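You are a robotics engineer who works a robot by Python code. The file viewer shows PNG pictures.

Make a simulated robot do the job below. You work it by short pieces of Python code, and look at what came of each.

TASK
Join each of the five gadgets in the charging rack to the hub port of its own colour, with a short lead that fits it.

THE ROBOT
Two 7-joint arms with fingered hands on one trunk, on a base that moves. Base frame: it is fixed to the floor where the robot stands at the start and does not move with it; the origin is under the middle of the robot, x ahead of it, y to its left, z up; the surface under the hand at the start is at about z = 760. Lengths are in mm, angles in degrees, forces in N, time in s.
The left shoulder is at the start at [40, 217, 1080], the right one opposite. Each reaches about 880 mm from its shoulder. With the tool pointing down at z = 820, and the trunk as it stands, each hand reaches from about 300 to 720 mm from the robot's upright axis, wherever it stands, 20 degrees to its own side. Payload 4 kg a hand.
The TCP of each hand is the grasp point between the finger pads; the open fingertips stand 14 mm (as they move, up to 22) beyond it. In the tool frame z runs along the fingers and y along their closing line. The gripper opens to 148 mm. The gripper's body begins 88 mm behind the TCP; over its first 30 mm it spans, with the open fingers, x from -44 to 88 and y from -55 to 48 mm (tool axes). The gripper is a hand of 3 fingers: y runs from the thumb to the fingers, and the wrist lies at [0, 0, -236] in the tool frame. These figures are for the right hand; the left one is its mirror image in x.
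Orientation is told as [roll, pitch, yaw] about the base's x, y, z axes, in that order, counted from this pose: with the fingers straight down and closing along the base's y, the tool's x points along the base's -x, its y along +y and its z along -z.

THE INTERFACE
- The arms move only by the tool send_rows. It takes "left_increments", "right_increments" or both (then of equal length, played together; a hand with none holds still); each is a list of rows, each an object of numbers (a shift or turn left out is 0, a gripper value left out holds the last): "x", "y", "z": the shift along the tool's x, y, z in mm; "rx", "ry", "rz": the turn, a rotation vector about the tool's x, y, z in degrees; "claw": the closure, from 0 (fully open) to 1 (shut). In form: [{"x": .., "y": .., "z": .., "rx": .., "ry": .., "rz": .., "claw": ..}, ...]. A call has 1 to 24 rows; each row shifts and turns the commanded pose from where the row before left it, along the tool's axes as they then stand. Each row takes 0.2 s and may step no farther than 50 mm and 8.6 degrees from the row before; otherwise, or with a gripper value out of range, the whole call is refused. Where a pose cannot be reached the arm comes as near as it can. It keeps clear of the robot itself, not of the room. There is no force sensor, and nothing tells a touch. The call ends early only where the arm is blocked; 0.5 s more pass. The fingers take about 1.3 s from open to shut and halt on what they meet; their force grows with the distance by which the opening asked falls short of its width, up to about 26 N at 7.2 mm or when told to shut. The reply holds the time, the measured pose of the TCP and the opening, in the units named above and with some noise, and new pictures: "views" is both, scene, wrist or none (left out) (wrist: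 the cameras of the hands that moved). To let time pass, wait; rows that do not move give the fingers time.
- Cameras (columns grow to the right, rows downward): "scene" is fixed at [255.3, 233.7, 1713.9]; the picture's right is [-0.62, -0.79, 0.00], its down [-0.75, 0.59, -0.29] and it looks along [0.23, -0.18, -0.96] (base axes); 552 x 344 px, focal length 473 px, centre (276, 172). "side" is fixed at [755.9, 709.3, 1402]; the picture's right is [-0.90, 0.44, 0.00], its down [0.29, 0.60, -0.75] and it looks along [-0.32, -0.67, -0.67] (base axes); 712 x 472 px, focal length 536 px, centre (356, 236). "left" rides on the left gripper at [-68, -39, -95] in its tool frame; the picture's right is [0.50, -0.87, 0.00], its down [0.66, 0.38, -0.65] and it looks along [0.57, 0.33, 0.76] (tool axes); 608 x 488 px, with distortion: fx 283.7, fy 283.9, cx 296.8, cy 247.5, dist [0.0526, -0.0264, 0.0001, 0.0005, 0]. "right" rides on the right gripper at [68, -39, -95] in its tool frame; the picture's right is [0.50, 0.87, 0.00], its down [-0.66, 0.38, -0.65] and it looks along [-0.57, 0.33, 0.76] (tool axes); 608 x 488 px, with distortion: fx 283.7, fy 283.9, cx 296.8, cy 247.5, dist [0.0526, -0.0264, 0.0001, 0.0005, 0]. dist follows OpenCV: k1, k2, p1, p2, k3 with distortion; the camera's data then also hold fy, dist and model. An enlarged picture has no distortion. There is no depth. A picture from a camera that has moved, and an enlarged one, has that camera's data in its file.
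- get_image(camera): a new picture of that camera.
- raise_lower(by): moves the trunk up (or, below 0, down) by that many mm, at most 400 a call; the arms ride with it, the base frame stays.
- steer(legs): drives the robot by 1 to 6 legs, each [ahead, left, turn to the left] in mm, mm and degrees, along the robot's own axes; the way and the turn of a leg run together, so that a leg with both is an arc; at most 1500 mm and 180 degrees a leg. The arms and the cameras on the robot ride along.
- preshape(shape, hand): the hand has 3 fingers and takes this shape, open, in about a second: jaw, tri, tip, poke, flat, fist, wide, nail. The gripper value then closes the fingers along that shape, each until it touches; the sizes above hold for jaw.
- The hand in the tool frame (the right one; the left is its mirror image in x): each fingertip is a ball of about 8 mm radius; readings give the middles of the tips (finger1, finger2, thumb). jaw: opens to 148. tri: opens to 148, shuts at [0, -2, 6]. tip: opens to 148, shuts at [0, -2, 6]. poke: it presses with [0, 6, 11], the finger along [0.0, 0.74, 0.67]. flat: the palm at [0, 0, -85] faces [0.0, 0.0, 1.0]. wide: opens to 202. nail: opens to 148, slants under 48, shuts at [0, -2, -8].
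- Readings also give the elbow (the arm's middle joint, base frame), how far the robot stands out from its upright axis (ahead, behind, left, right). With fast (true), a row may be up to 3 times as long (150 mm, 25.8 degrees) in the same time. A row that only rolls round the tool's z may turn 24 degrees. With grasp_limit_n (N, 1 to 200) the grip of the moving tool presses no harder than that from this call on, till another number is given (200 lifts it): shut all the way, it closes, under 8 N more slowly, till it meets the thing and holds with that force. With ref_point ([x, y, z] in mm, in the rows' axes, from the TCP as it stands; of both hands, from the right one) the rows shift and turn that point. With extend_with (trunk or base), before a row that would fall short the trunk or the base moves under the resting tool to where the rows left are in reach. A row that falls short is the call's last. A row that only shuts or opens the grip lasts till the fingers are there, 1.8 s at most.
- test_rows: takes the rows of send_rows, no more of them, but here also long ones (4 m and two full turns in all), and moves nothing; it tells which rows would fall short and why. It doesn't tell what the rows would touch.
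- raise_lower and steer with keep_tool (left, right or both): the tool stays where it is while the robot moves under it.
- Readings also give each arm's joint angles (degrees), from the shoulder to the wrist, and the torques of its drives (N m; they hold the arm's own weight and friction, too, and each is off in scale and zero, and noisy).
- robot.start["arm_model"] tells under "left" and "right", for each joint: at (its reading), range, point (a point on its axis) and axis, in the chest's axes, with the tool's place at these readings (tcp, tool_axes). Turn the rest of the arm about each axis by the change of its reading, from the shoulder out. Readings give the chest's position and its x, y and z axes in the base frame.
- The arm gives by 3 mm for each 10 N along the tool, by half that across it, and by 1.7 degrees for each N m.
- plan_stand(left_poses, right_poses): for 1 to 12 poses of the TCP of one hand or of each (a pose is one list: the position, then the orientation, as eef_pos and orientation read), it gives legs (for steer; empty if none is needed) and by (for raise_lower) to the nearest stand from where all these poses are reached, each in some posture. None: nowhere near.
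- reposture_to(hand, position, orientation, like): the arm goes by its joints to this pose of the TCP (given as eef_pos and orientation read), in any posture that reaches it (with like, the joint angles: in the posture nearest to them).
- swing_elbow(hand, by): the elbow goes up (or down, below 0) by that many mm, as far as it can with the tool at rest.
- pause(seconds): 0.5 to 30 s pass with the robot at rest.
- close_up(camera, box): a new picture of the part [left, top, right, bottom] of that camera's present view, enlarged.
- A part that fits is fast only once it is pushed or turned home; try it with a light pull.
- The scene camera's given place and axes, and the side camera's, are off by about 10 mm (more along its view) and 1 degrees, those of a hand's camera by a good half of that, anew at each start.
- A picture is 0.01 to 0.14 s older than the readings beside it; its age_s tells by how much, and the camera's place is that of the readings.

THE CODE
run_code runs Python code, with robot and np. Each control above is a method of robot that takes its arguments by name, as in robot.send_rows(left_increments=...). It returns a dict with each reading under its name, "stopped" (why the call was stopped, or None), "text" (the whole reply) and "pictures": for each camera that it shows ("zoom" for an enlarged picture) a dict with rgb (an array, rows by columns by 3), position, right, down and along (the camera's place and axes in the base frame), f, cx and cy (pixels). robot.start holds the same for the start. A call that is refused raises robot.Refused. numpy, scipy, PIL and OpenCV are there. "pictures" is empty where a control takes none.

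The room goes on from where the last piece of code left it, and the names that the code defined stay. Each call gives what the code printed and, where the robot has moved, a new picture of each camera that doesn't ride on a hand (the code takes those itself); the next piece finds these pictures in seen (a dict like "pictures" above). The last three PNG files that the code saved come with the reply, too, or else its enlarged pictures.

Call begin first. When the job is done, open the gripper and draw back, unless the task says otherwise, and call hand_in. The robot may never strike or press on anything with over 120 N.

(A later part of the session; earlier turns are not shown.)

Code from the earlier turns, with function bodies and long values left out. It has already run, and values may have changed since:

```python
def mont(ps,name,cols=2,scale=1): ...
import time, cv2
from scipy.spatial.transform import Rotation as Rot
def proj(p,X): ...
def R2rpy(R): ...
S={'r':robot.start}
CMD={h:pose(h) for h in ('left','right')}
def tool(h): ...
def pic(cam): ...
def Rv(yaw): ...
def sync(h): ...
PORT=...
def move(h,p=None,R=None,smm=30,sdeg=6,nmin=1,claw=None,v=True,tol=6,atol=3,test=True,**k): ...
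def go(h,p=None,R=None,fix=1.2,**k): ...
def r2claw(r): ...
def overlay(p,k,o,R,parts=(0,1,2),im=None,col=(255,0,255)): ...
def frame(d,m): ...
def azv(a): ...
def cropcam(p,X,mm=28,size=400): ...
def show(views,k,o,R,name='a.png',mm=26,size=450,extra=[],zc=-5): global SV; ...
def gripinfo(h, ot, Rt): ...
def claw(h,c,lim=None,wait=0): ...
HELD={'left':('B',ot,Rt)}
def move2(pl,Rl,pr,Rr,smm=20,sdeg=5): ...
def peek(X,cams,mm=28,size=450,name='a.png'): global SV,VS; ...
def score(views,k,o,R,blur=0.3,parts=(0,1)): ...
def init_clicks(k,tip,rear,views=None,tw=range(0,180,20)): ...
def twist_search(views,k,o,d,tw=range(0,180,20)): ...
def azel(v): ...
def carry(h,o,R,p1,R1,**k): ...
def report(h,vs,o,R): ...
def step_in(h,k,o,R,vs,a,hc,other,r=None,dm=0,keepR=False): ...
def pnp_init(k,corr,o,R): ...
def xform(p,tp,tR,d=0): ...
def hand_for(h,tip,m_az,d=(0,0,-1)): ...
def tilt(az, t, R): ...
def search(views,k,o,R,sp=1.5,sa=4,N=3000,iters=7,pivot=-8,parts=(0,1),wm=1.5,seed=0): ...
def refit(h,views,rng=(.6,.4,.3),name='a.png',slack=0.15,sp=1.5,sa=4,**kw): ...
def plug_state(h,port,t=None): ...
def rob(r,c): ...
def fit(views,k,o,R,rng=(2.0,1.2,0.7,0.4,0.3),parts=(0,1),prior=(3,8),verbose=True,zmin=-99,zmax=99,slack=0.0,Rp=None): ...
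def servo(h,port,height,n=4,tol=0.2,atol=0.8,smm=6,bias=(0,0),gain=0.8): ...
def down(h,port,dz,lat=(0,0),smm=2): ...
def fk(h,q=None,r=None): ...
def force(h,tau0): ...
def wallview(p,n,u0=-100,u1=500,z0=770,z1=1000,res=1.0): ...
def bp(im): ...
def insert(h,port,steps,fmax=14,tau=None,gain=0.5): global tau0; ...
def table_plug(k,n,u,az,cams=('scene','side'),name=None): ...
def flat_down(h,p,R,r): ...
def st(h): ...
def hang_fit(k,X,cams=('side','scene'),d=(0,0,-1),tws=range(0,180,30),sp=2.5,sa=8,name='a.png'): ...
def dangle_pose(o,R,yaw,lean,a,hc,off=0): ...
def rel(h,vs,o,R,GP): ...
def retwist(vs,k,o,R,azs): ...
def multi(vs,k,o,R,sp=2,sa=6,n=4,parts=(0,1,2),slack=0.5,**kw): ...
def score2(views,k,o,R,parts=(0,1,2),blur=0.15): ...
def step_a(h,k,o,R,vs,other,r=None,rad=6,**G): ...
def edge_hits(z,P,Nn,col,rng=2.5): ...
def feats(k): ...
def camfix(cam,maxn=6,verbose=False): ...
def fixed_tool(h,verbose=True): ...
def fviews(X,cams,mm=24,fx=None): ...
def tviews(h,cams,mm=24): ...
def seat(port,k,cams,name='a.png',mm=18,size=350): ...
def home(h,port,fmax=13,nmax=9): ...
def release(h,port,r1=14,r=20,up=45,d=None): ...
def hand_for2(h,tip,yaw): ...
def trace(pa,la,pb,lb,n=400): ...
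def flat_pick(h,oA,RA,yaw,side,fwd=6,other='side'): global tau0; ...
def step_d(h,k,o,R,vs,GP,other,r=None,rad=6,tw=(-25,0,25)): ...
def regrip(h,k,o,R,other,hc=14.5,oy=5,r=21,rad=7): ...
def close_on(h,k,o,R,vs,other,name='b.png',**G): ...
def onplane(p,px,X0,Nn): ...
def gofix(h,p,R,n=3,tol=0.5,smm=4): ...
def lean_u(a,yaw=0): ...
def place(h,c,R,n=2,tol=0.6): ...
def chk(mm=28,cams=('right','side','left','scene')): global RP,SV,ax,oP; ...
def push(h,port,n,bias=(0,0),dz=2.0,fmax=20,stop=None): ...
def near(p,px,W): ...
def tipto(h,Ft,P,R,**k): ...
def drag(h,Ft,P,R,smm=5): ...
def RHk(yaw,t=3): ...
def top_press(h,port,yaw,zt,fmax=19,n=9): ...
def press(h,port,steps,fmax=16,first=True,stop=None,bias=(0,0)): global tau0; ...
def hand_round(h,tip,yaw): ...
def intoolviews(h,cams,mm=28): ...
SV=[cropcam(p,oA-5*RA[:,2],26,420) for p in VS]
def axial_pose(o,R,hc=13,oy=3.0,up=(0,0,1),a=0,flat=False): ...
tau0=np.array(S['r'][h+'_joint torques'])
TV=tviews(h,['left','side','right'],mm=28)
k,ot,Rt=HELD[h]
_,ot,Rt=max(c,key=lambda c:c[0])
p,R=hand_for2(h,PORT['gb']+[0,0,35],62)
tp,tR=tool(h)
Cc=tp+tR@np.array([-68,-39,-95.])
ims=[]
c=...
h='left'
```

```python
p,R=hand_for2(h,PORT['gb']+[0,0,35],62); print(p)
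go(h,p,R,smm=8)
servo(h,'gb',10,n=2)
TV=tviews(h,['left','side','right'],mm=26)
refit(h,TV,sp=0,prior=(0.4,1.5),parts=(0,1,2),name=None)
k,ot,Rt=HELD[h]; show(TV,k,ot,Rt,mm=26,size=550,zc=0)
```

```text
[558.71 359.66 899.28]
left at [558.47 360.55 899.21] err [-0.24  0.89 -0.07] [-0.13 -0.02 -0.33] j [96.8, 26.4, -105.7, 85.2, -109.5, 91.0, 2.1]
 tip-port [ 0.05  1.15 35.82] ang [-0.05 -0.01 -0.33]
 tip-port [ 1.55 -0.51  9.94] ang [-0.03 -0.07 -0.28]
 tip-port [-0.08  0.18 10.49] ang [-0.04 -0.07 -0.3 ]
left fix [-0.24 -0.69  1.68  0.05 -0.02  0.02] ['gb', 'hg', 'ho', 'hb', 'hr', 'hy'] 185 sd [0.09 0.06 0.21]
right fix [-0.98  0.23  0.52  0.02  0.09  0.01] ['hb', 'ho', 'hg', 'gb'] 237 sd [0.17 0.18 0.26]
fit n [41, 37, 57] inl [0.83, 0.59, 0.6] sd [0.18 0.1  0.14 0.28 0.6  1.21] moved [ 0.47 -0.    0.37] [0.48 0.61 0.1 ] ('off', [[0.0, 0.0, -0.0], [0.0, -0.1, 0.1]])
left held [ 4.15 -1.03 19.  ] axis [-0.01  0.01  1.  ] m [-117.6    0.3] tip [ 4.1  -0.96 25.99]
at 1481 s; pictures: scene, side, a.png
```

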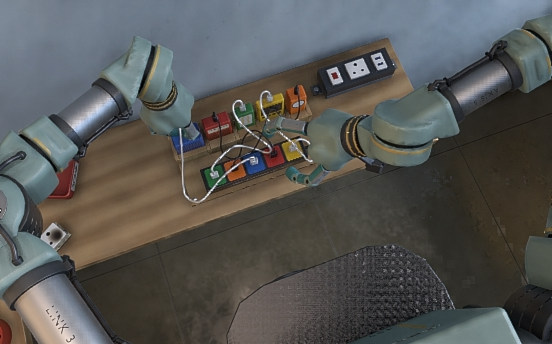

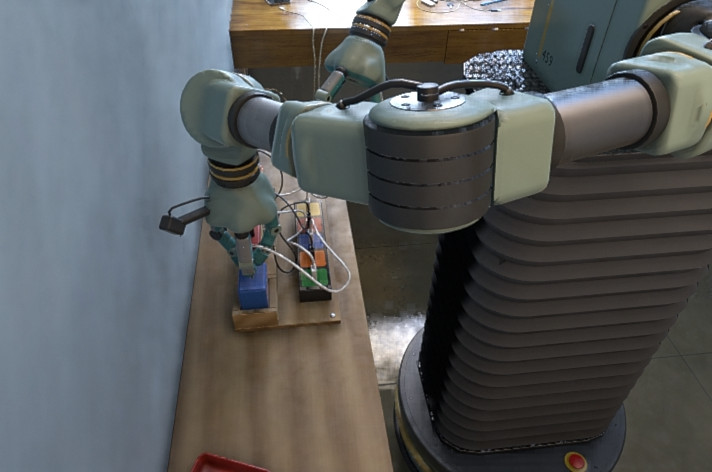

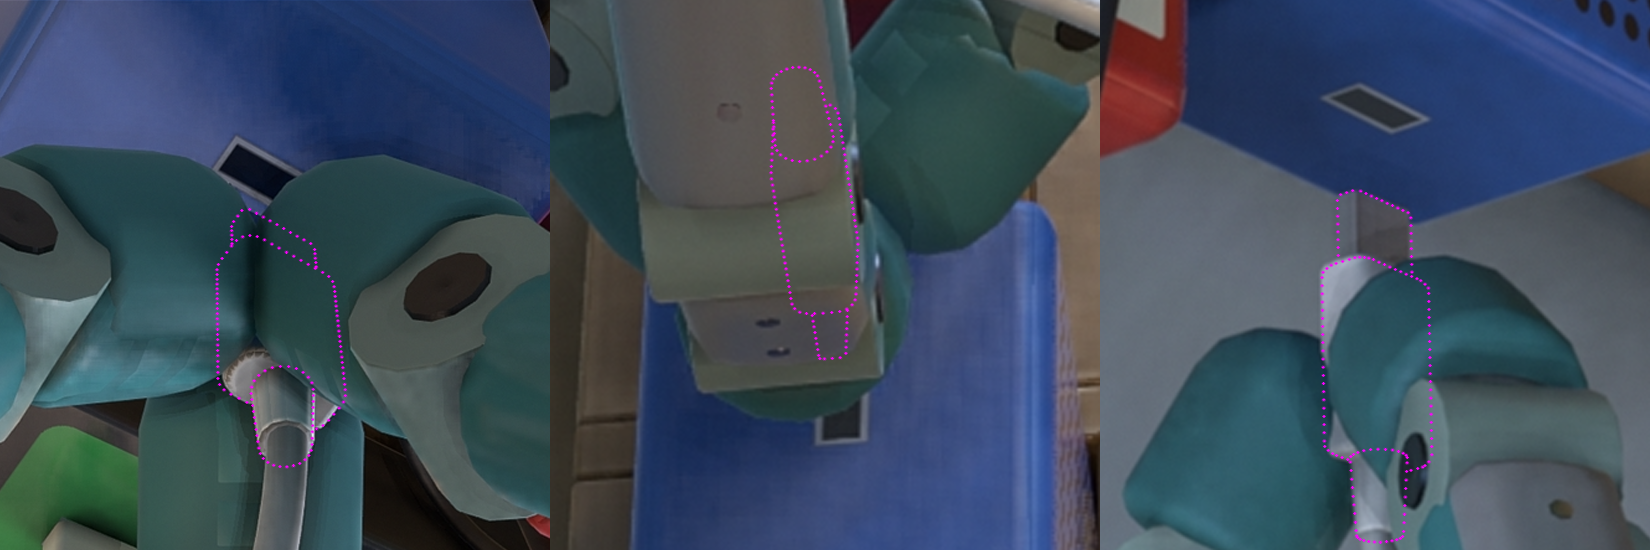

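```python
servo(h,'gb',3,n=3,tol=0.3)
TV=tviews(h,['left','right'],mm=26)
refit(h,TV,sp=0,prior=(0.4,1.5),parts=(0,1,2),name=None)
k,ot,Rt=HELD[h]; show(TV,k,ot,Rt,mm=20,size=750,zc=0)
print(plug_state(h,'gb')[:2])
```

```text
tip-port [-0.27 -0.36 10.15] ang [-0.79 -0.22 -0.41]
 tip-port [-0.12 -0.23  2.84] ang [-0.12  0.12  0.13]
left fix [0.82 0.58 0.8  0.05 0.01 0.02] ['gb', 'hg', 'ho', 'hb', 'hr', 'hy'] 176 sd [0.09 0.07 0.19]
right fix [-1.37 -0.25  0.88  0.02  0.03  0.01] ['hb', 'ho', 'hg', 'gb'] 224 sd [0.19 0.16 0.26]
fit n [44, 64] inl [0.84, 0.72] sd [0.22 0.1  0.15 0.28 0.73 1.28] moved [0.07 0.12 0.16] [-0.18 -0.02  0.08] ('off', [[0.0, -0.0, 0.0]])
left held [ 4.23 -0.92 19.15] axis [-0.01  0.01  1.  ] m [-117.5    0.5] tip [ 4.17 -0.82 26.15]
(array([-0.27, -0.24,  2.66]), array([-0.02,  0.28,  0.04]))
at 1482 s; pictures: scene, side, a.png
```

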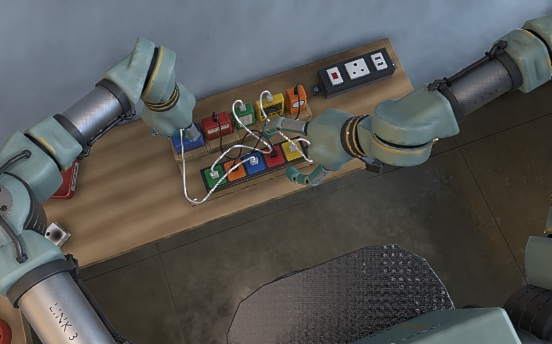

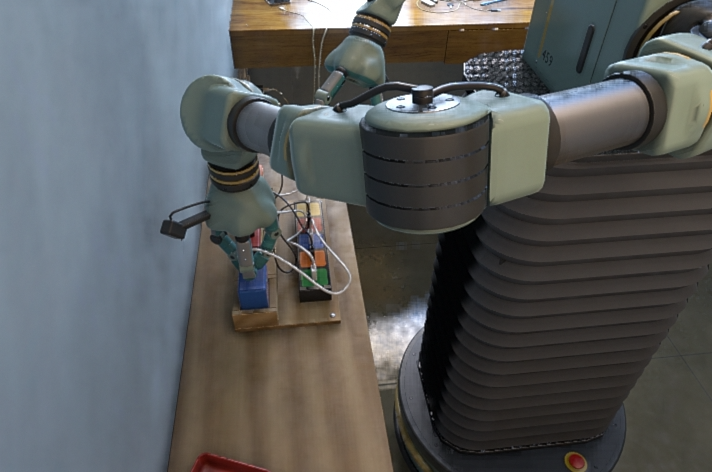

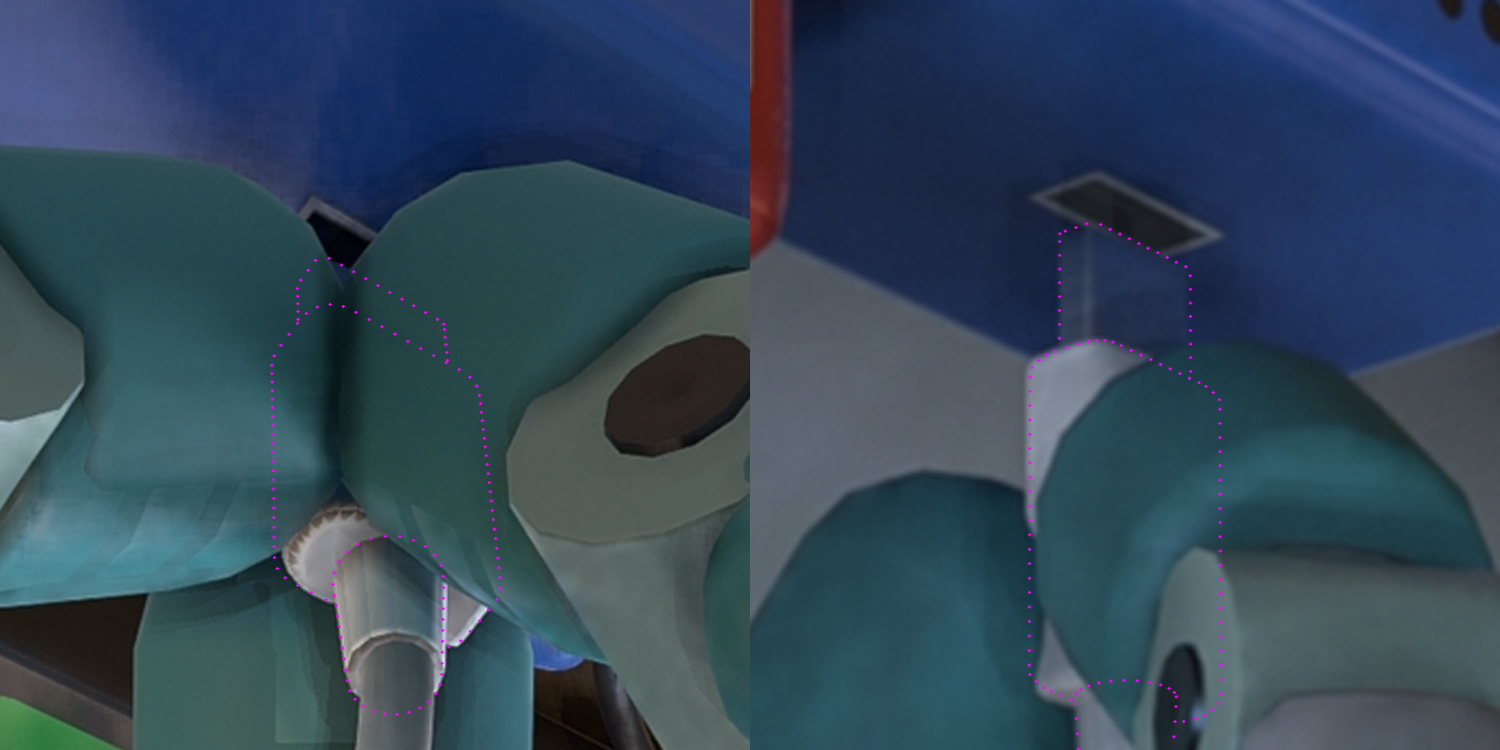

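```python
claw(h,1,20,wait=2)
TV=tviews(h,['left','right'],mm=26)
refit(h,TV,sp=0,prior=(0.4,1.5),parts=(0,1,2),name=None)
servo(h,'gb',2,n=4,tol=0.25)
insert(h,'gb',[1.2,1.5,1.5,1.5,1.5],fmax=5)
TV=tviews(h,['left','right'],mm=26)
k,ot,Rt=HELD[h]; show(TV,k,ot,Rt,mm=20,size=750,zc=0)
```

```text
left width 5.9 [[-5.6, 2.6, 4.2], [9.2, 4.6, 5.0], [-0.2, -8.1, 4.9]]
left fix [0.84 0.69 0.72 0.03 0.01 0.03] ['gb', 'hg', 'ho', 'hb', 'hr', 'hy'] 175 sd [0.08 0.06 0.18]
right fix [-0.98  0.24  0.53  0.02  0.08  0.01] ['hb', 'ho', 'hg', 'gb'] 235 sd [0.17 0.18 0.27]
fit n [40, 62] inl [0.68, 0.56] sd [0.23 0.11 0.15 0.27 0.73 1.37] moved [0.42 0.4  0.05] [ 0.35 -0.58 -0.11] ('off', [[0.0, -0.0, 0.1]])
left held [ 4.65 -0.52 19.2 ] axis [-0.02  0.01  1.  ] m [-117.7   -0.1] tip [ 4.52 -0.46 26.2 ]
 tip-port [-0.73 -0.55  2.77] ang [ 0.31 -0.32  0.15]
 tip-port [-0.9  -0.05  2.19] ang [ 0.31 -0.3   0.17]
 tip-port [ 0.22 -0.31  1.34] ang [ 0.25 -0.21  0.2 ]
 tip-port [-0.1   1.    2.12] ang [ 0.3  -0.25  0.14]
 tip-port [-0.07  0.18  1.69] ang [ 0.29 -0.26  0.16]
down 1.2 tip-port [ 0.34 -0.34  0.84] ang [ 0.28 -0.25  0.18] 6.0
   F [-0. -0. -0.]
down 1.5 tip-port [-0.43 -0.2  -0.24] ang [ 0.24 -0.17  0.13] 6.0
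   F [-0.36 -0.53  0.39]
down 1.5 tip-port [-0.17  0.01 -1.6 ] ang [ 0.23 -0.16  0.14] 6.0
   F [-1.04 -0.17  2.83]
down 1.5 tip-port [ 0.02 -0.03 -1.95] ang [ 0.2  -0.18  0.14] 6.0
   F [-1.12 -0.17  3.71]
down 1.5 tip-port [ 0.38 -0.28 -2.49] ang [ 0.23 -0.18  0.07] 6.1
   F [-1.4  -0.11  5.24]
left fix [1.   1.13 1.7  0.03 0.03 0.05] ['hg', 'ho', 'hb', 'hr', 'hy'] 176 sd [0.16 0.1  0.22]
right fix [-0.91  0.34  0.33  0.02  0.08  0.01] ['hb', 'ho', 'hg', 'gb'] 214 sd [0.17 0.18 0.27]
at 1491 s; pictures: scene, side, a.png
```

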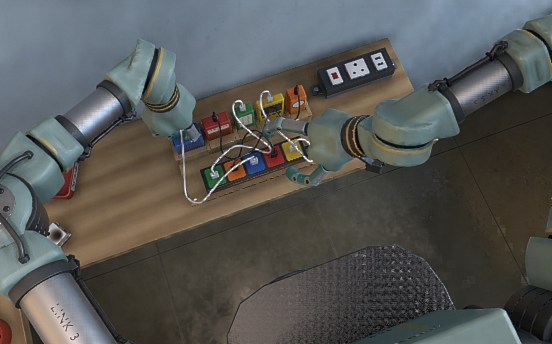

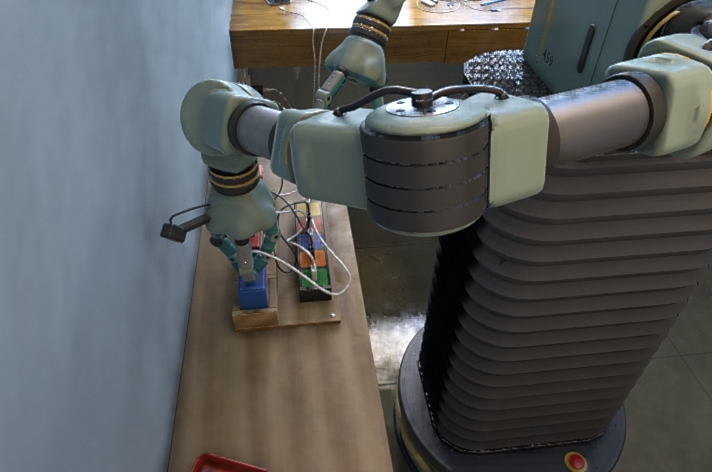

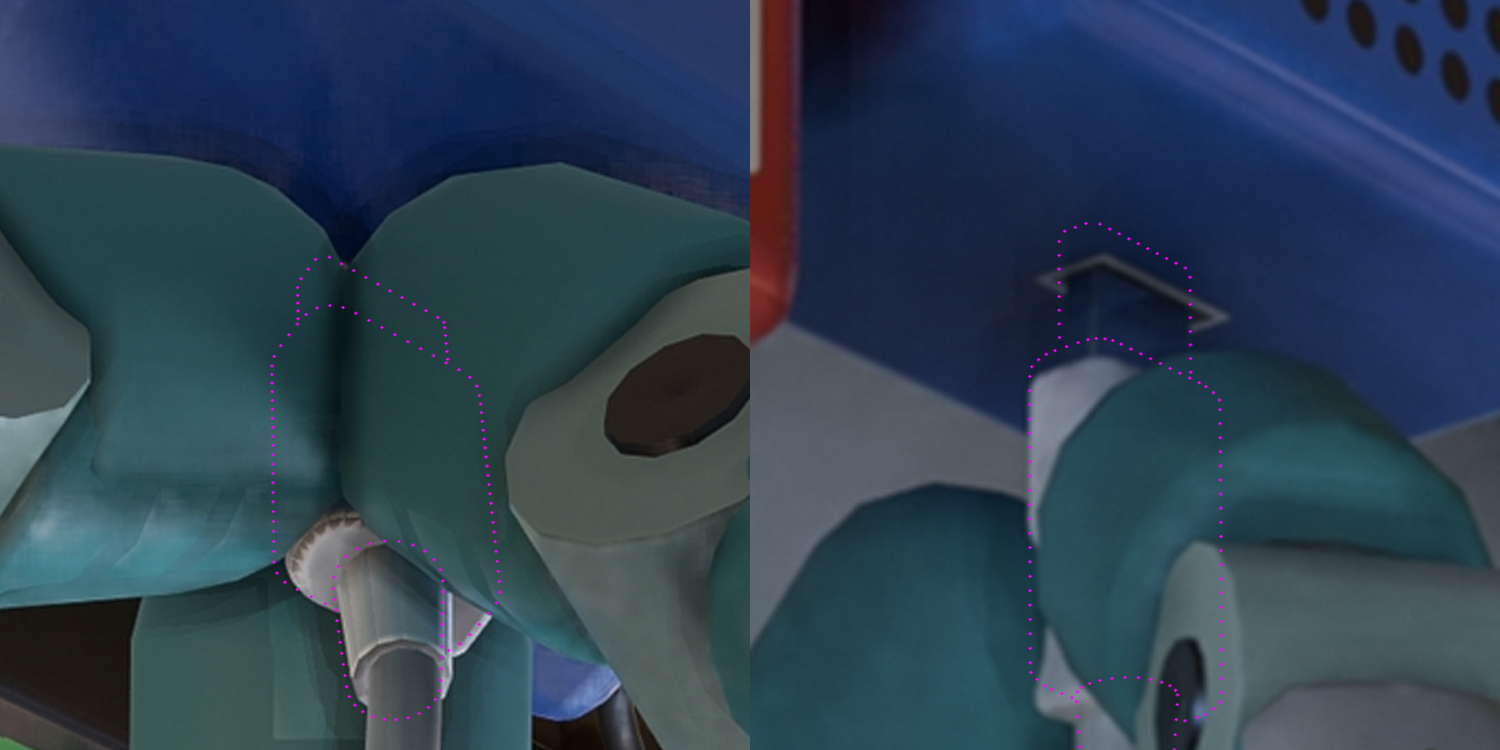

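```python
push(h,'gb',7,dz=2.5,fmax=14,stop=-7.5)
TV=tviews(h,['left','right'],mm=26)
k,ot,Rt=HELD[h]; show(TV,k,ot,Rt,mm=20,size=750,zc=0)
```

```text
down 2.5 tip-port [ 0.08 -0.28 -3.89] ang [ 0.14 -0.3   0.11] 5.9
   F [-1.26 -0.06  7.5 ] [[-5.6, 2.6, 4.2], [9.2, 4.7, 3.9], [-0.1, -8.3, 5.1]]
down 2.5 tip-port [ 0.43 -0.62 -4.62] ang [ 0.19 -0.36  0.07] 5.9
   F [-2.07  0.56 10.64] [[-5.6, 2.6, 4.2], [8.7, 4.4, 6.0], [-0.1, -8.3, 5.1]]
down 2.5 tip-port [ 0.08 -0.1  -8.27] ang [ 0.13 -0.27  0.1 ] 6.1
   F [-1.88 -0.75  8.07] [[-5.6, 2.6, 4.2], [9.6, 4.2, 5.3], [-1.0, -8.0, 3.4]]
left fix [0.92 1.15 0.37 0.07 0.04 0.01] ['hg', 'ho', 'hb', 'hr', 'hy'] 166 sd [0.15 0.1  0.21]
right fix [-0.34 -0.56  0.75  0.02 -0.04 -0.06] ['hb', 'ho', 'hg'] 196 sd [0.23 0.17 0.27]
at 1494 s; pictures: scene, side, a.png
```

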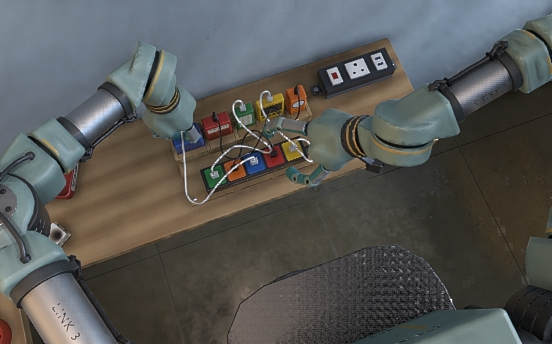

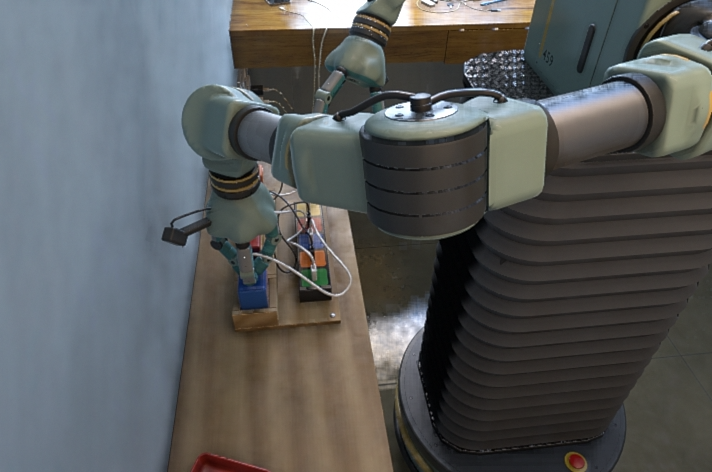

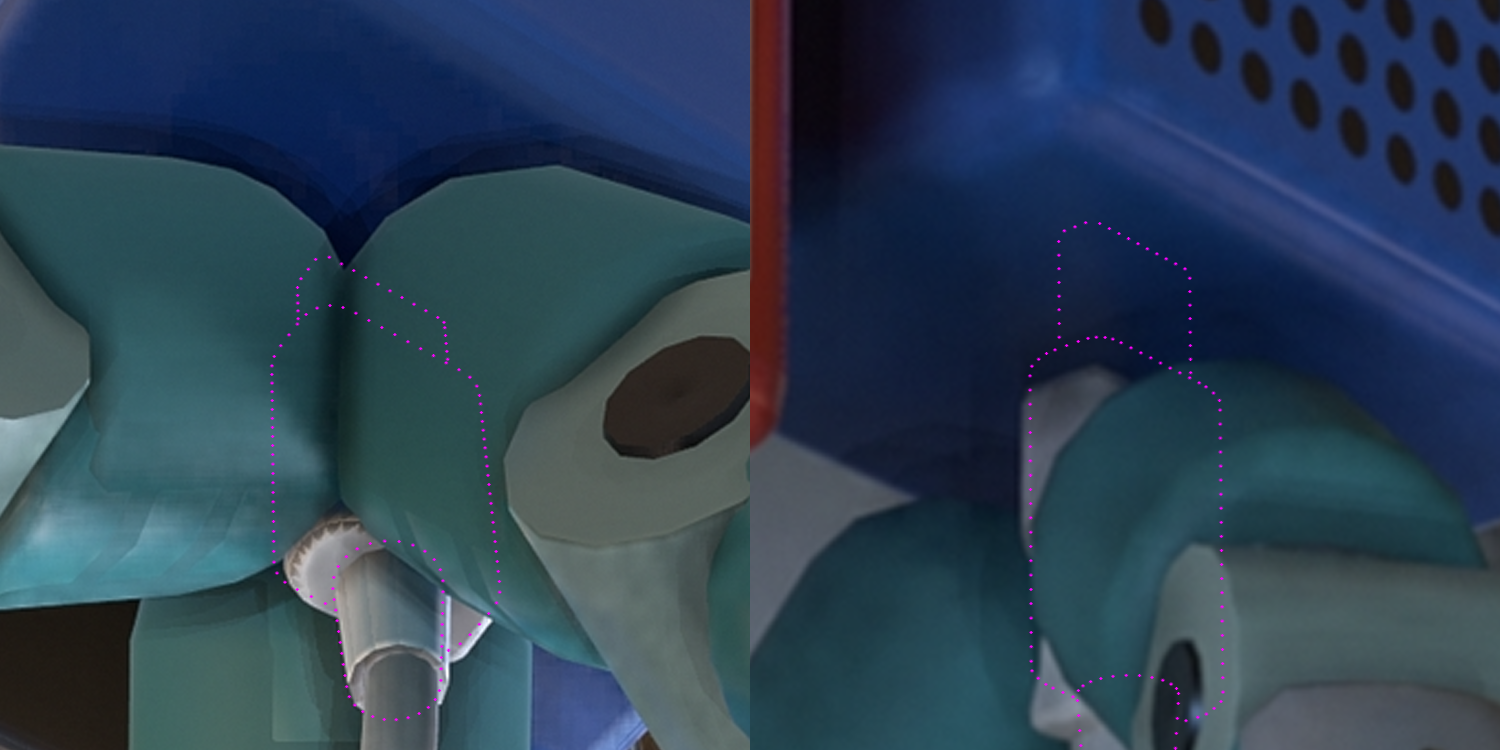

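```python
push(h,'gb',2,dz=1.5,fmax=10.5)
# unload and light pull
for i in range(8):
    CMD[h]=tool(h); move(h,CMD[h][0]+[0,0,1.5],smm=2,v=False,test=False,tol=15,atol=6)
    F=force(h,tau0); e=plug_state(h,'gb')[0]; print(e,F)
    if F[2]<-2.0 or e[2]>-6.3: break
seat('gb','C',['left','right'],mm=18,size=450)
```

```text
down 1.5 tip-port [ 0.19 -0.17 -8.57] ang [ 0.12 -0.32  0.14] 6.5
   F [-1.76 -0.75  9.62] [[-5.6, 2.6, 4.2], [8.8, 3.7, 4.4], [-1.0, -8.0, 3.4]]
down 1.5 tip-port [ 0.34 -0.12 -9.04] ang [ 0.09 -0.35  0.08] 6.6
   F [-1.93 -1.11 13.37] [[-5.8, 3.6, 4.5], [8.4, 5.4, 3.8], [-1.0, -8.0, 3.4]]
[ 0.3  -0.11 -8.8 ] [-1.25 -0.04  9.73]
[ 0.28  0.08 -8.68] [-1.21 -1.45  8.16]
[ 0.13 -0.02 -8.33] [-0.2 -1.1  4.5]
[-0.01 -0.01 -8.15] [ 0.15 -1.18  2.35]
[-0.59  0.25 -8.05] [ 0.71 -1.21  0.91]
[-0.42  0.62 -7.68] [-0.08 -0.3  -1.23]
[-0.09 -0.01 -5.68] [ 0.37 -0.18 -2.47]
left fix [0.89 0.08 0.34 0.07 0.03 0.05] ['hg', 'ho', 'hb', 'hr', 'hy'] 163 sd [0.16 0.1  0.21]
right fix [-0.83 -0.75  0.17 -0.04 -0.02  0.02] ['hb', 'ho', 'hg'] 196 sd [0.22 0.17 0.27]
at 1502 s; pictures: scene, side, a.png
```

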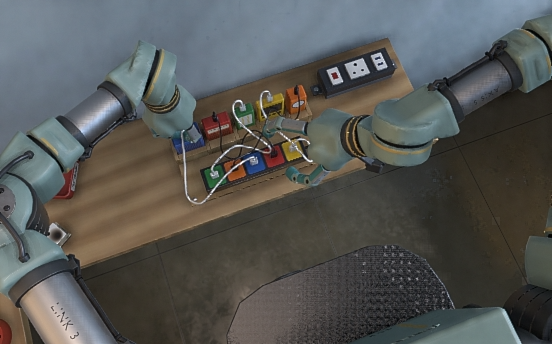

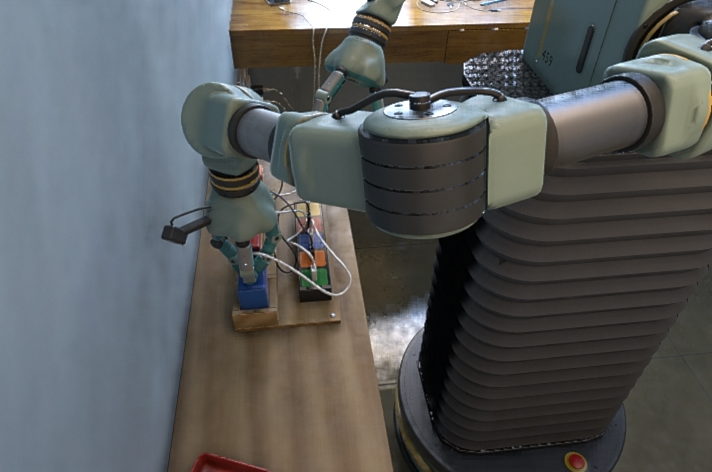

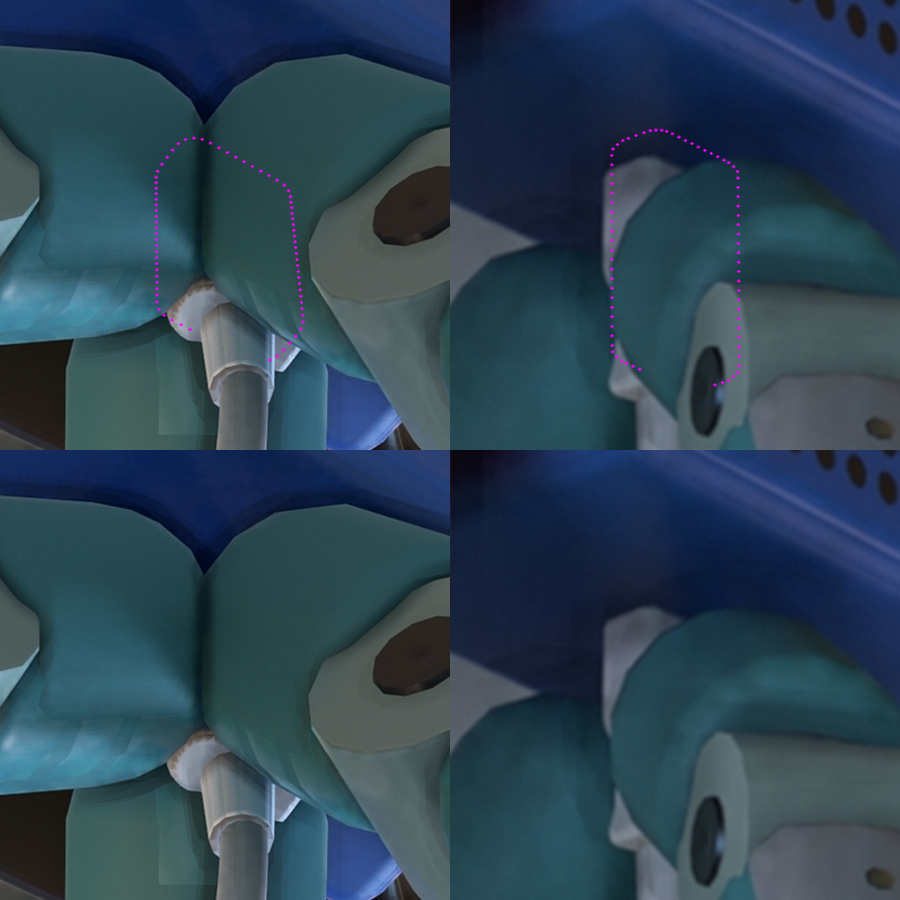

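```python
push(h,'gb',8,dz=1.8,fmax=9)
seat('gb','C',['left','right'],mm=18,size=450,name='b.png')
release('left','gb',r1=15,r=21,up=45,d=(-10,15,0))
seat('gb','C',['left','side','right'],mm=22,size=450)
```

```text
down 1.8 tip-port [-0.31  0.41 -7.12] ang [ 0.29 -0.16  0.13] 6.4
   F [-0.23  0.03 -1.33] [[-5.8, 3.3, 4.7], [9.1, 3.3, 4.2], [-0.2, -7.4, 5.8]]
down 1.8 tip-port [-0.18  0.19 -7.87] ang [ 0.23 -0.2   0.11] 6.5
   F [-0.49 -0.46  2.02] [[-5.8, 3.3, 4.7], [9.1, 3.3, 4.2], [-0.2, -7.4, 5.8]]
down 1.8 tip-port [-0.2   0.07 -8.18] ang [ 0.23 -0.21  0.13] 6.5
   F [-1.09 -0.45  4.03] [[-5.8, 3.3, 4.7], [9.1, 3.3, 4.2], [-0.2, -7.4, 5.8]]
down 1.8 tip-port [-0.05 -0.1  -8.3 ] ang [ 0.22 -0.24  0.11] 6.6
   F [-1.5  -0.05  6.07] [[-5.8, 3.3, 4.7], [9.1, 3.3, 4.2], [0.5, -8.8, 4.1]]
down 1.8 tip-port [ 0.06 -0.37 -8.62] ang [ 0.17 -0.3   0.11] 6.6
   F [-1.82  0.36 10.25] [[-5.8, 3.3, 4.7], [8.5, 5.1, 3.9], [0.5, -8.8, 4.1]]
left fix [ 0.49 -0.55  0.8   0.02  0.05  0.03] ['hg', 'ho', 'hb', 'hr'] 164 sd [0.16 0.1  0.21]
right fix [-0.69 -0.77  0.49 -0.02 -0.02  0.  ] ['hb', 'ho', 'hg'] 196 sd [0.22 0.17 0.26]
[-0.09 -0.82  1.9 ]
left width 12.7 [[-9.0, 5.5, 4.7], [12.0, 6.2, 5.2], [0.6, -12.1, 5.3]]
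left width 25.4 [[-17.8, 10.1, 6.0], [17.7, 10.0, 6.2], [0.6, -19.5, 5.9]]
left fix [0.43 0.53 2.01 0.01 0.07 0.05] ['hg', 'ho', 'hb', 'hr'] 175 sd [0.18 0.15 0.27]
right fix [-0.69  0.21 -0.38 -0.05  0.    0.03] ['hb', 'ho', 'hg'] 196 sd [0.21 0.18 0.26]
at 1512 s; pictures: scene, side, b.png, a.png
```

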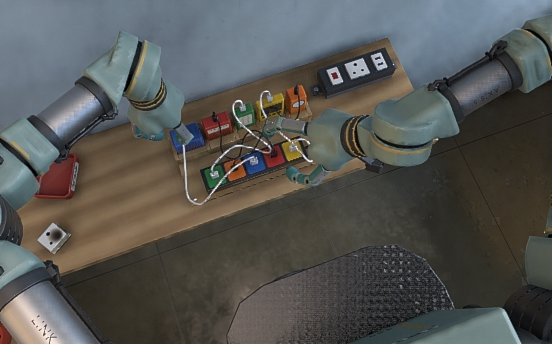

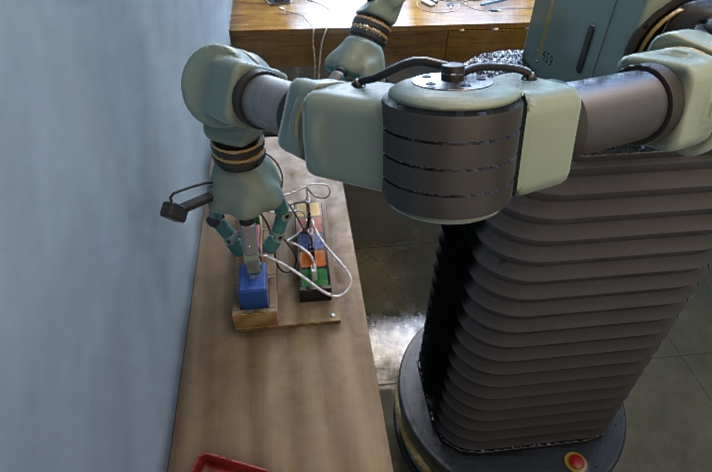

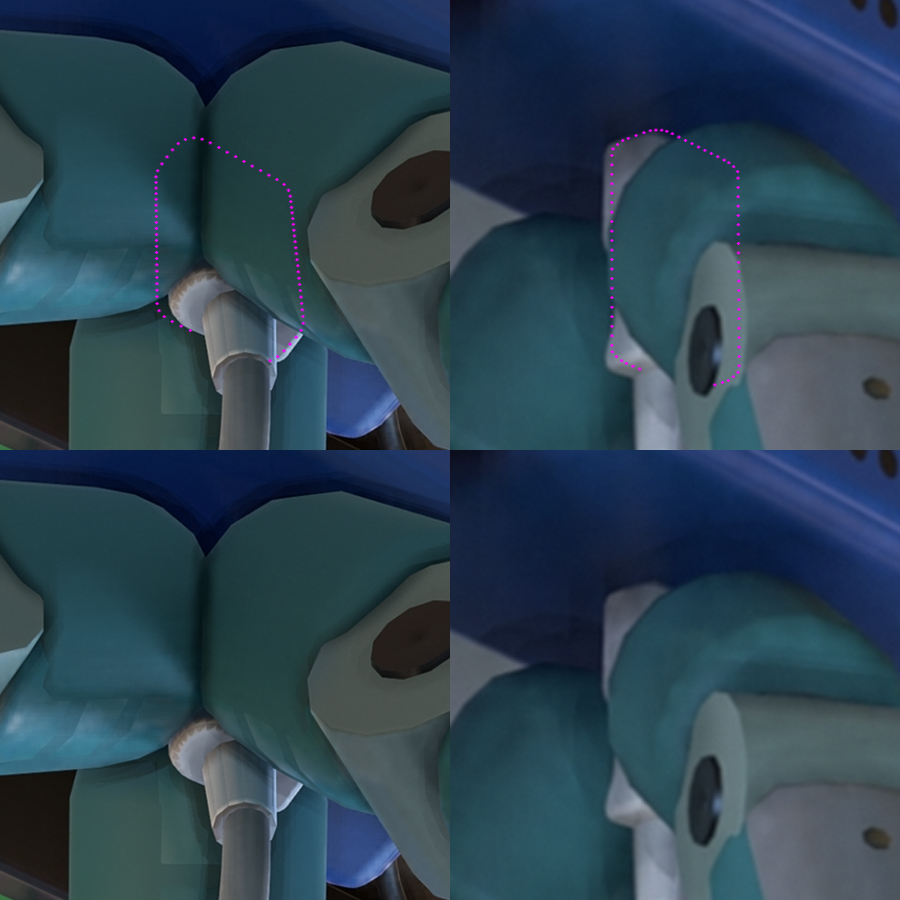

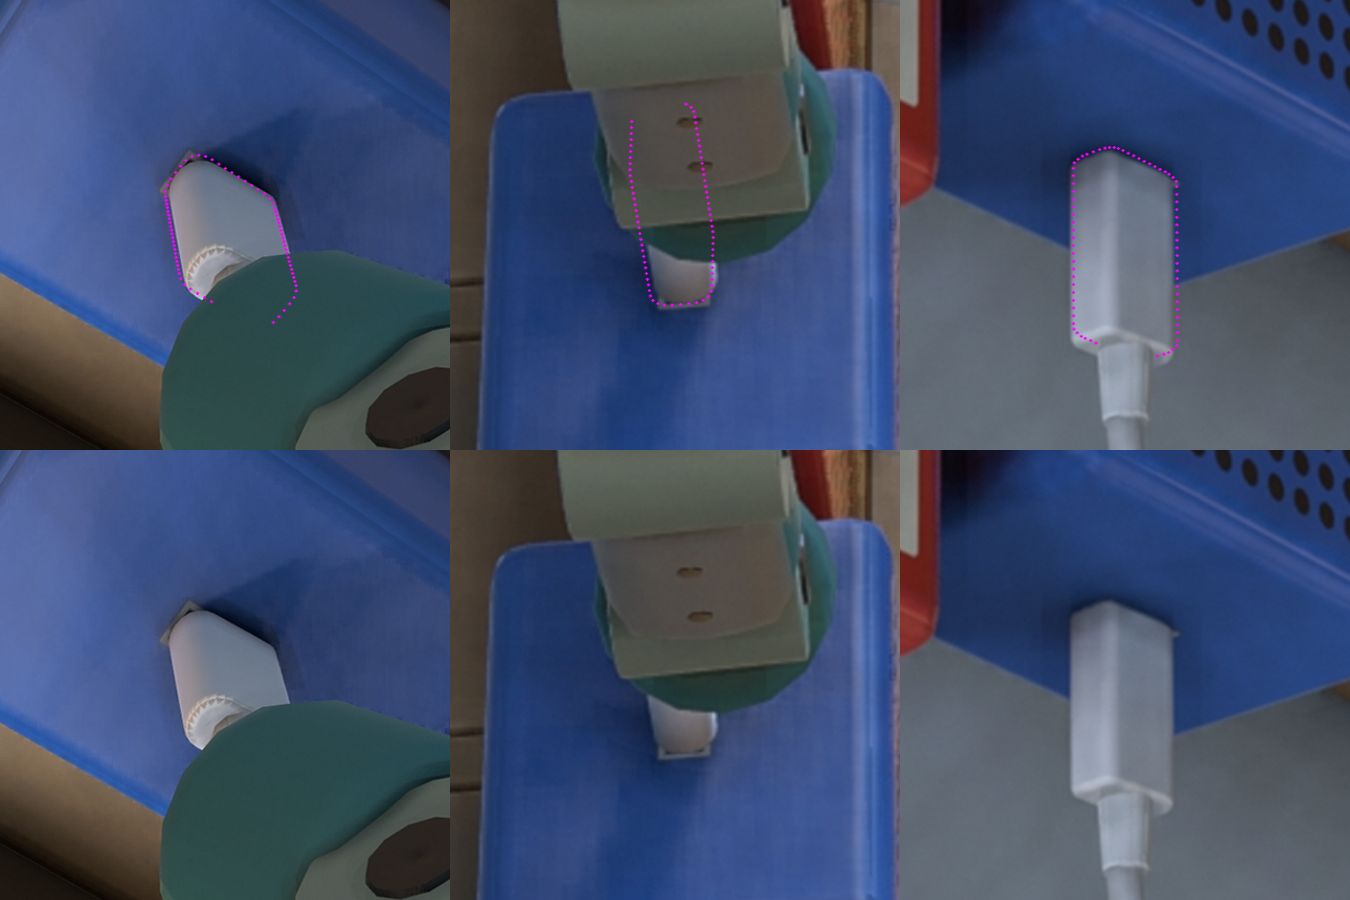

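```python
sync(h); p,R=tool(h); print(p)
go(h,p+[-8,8,55],R,smm=10)
go(h,[490,430,985],R,smm=20)
def whole(cam):
    return robot.get_image(camera=cam)['pictures'][cam]['rgb']
from PIL import Image
Image.fromarray(np.hstack([whole('left'),whole('right')])).resize((1700,682)).save('a.png')
```

```text
[548.24 374.9  904.05]
left at [539.18 382.45 958.9 ] err [-1.06 -0.45 -0.15] [0.07 0.09 0.03] j [103.9, 30.5, -105.5, 90.6, -107.3, 96.9, 0.7]
left at [489.79 430.02 984.47] err [-0.21  0.02 -0.53] [0.03 0.12 0.08] j [108.8, 40.8, -105.7, 104.0, -107.4, 99.4, 2.4]
at 1517 s; pictures: scene, side, a.png
```

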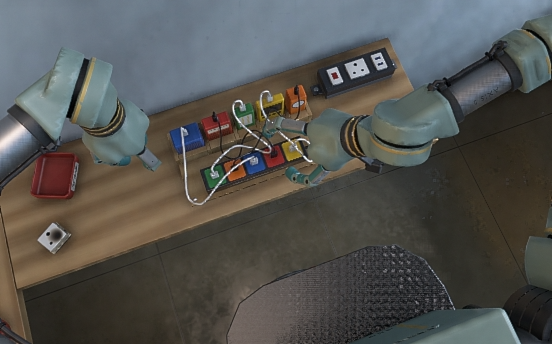

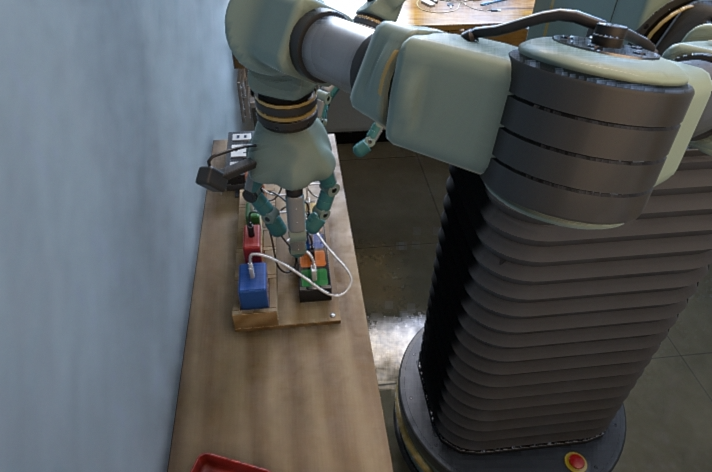

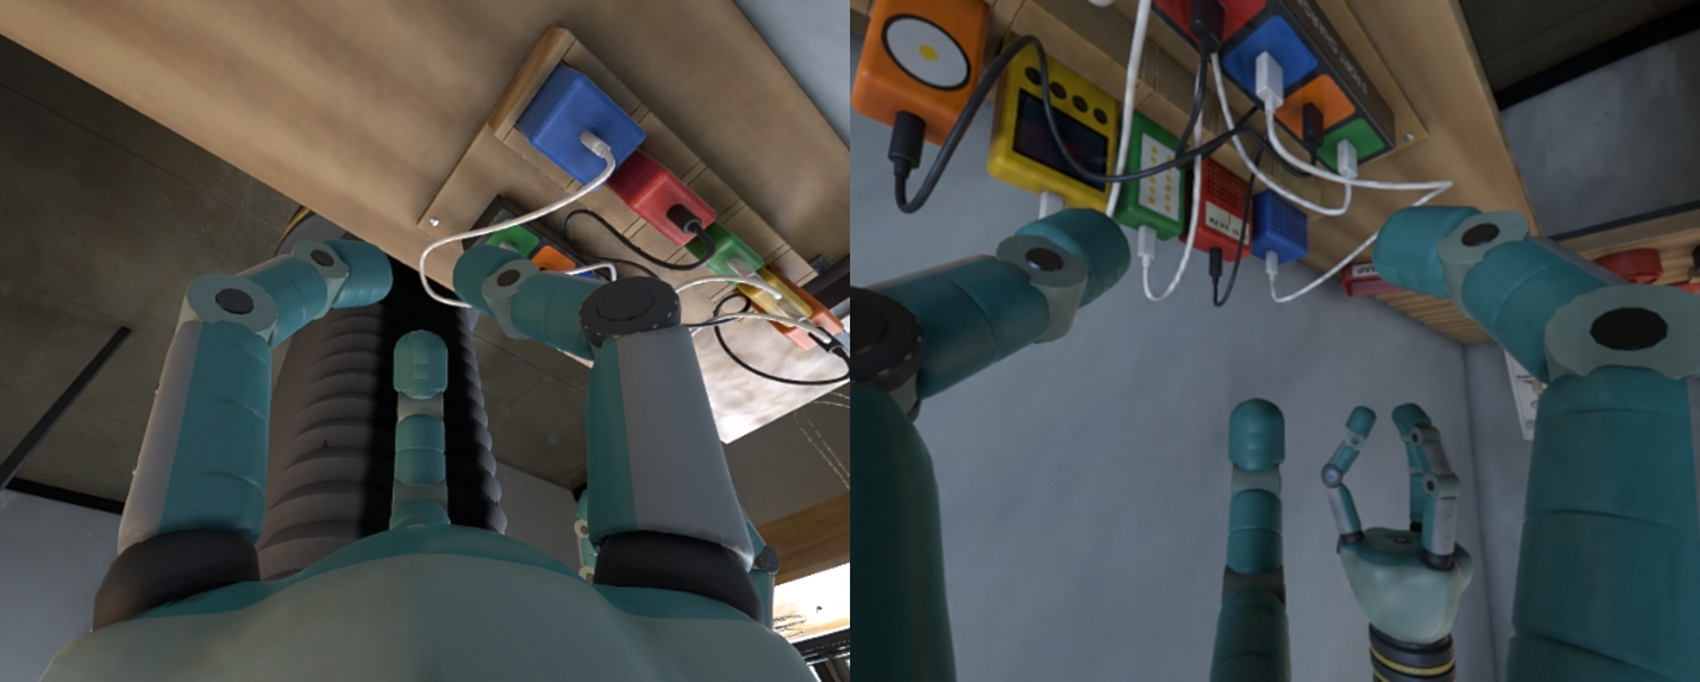

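```python
KIND=dict(hy='A',hr='A',hb='A',ho='A',hg='A',gb='C',gr='B',gg='C',gy='C',go='B')
def allseats(cam,ports,name,mm=22,size=340):
    f=camfix(cam,verbose=True)[2] if cam in('left','right') else (lambda q:q)
    ims=[]; raw=[]
    for pt in ports:
        X=PORT[pt]; R=frame((0,0,-1),azv(180))
        try:
            v=fviews(X+[0,0,8],[cam],mm,{cam:f})[0]; q=cropcam(v,X+[0,0,8],mm,size)
            ims.append(overlay(q,KIND[pt],X,R,parts=(1,)))
        except Exception as ex: print(pt,ex)
    mont(ims,name,cols=5)
sync('right'); pr,Rr=tool('right'); print(pr)
go('right',pr+[-25,-25,15],Rr,smm=10)
Image.fromarray(whole('right')).resize((1216,976)).save('b.png')
allseats('right',['go','gy','gg','gr','gb','hy','hr','hb','ho','hg'],'a.png')
```

```text
[424.93 182.84 961.87]
Traceback (most recent call last):
  File "code246", line 13, in <module>
    go('right',pr+[-25,-25,15],Rr,smm=10)
    ~~^^^^^^^^^^^^^^^^^^^^^^^^^^^^^^^^^^^
  File "code16", line 8, in go
    CMD[h]=CUR[h]; move(h,p,R,v=False,test=False)
                   ~~~~^^^^^^^^^^^^^^^^^^^^^^^^^^
  File "code11", line 16, in move
    sync(h); raise Short(h+' '+str(r['stopped'])+' | '+r['text'][:400]+' at '+str(CUR[h][0]))
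             ^^^^^^^^^^^^^^^^^^^^^^^^^^^^^^^^^^^^^^^^^^^^^^^^^^^^^^^^^^^^^^^^^^^^^^^^^^^^^^^^
Short: right None | time_s: 1521.0
left_eef_pos: [602.0, 252.8, 986.3]
left_orientation: [-0.6, 0.7, 44.0]
left_gripper_width: 25.7
left_shape: tip
left_fingertips: [[-17.8, 10.1, 6.0], [17.7, 10.0, 6.2], [0.3, -20.8, 5.8]]
left_joint angles: [109.4, 40.6, -106.8, 104.0, -106.6, 98.3, 2.8]
left_joint torques: [17.61, -3.09, 5.83, -4.05, -0.31, -0.42, 0.22]
left_elbow: [514.4, 521.0, 1252.9]
right_eef_pos: [432.3, 20. at [402.56 157.15 975.76]
at 1521 s; pictures: scene, side
```

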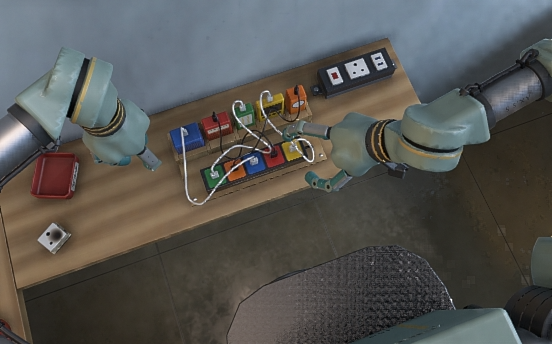

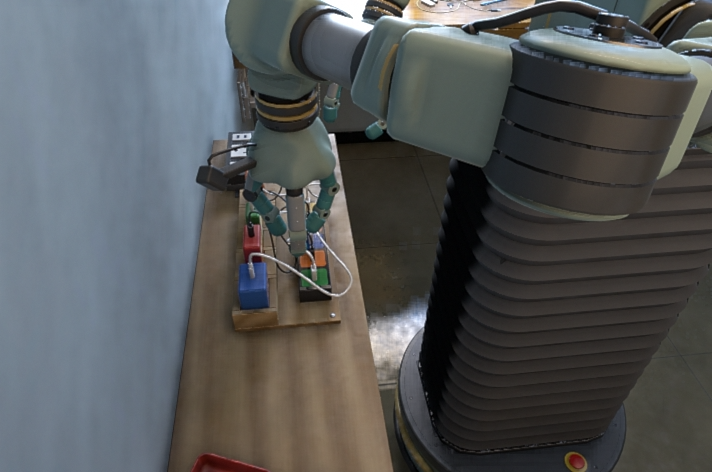

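```python
print(S['r']['right_joint angles'], S['r']['text'][-500:])
Image.fromarray(whole('right')).resize((1216,976)).save('b.png')
allseats('right',['go','gy','gg','gr','gb','hy','hr','hb','ho','hg'],'a.png')
```

```text
[100.5, 45.7, -103.0, 144.5, -141.9, 67.7, 161.6] t_elbow: [224.7, -316.0, 1206.8]
right hand out of reach, approached as far as the arm can: row 1 (row 1: joint 4 at its end (1 is at the shoulder); short by 5.0 mm and 0.0 degrees)
right joints allow a turn about the tool's z of: [60.0, -360.0]
trunk travel left (down, up): [-330.0, 175.0]
robot x, y, heading: [70.1, 213.7, -18.5]
stands out: [583.0, 276.0, 506.0, 527.0]
chest position: [77.3, 214.1, 1162.0]
chest axes: [[0.9481, -0.3178, -0.0043], [0.3178, 0.9481, 0.0], [0.0041, -0.0013, 1.0]]
right fix [-1.07 -0.01  0.77  0.02 -0.03  0.  ] ['hr', 'hb', 'ho', 'hg'] 262 sd [0.23 0.16 0.26]
at 1521 s; pictures: b.png, a.png
```

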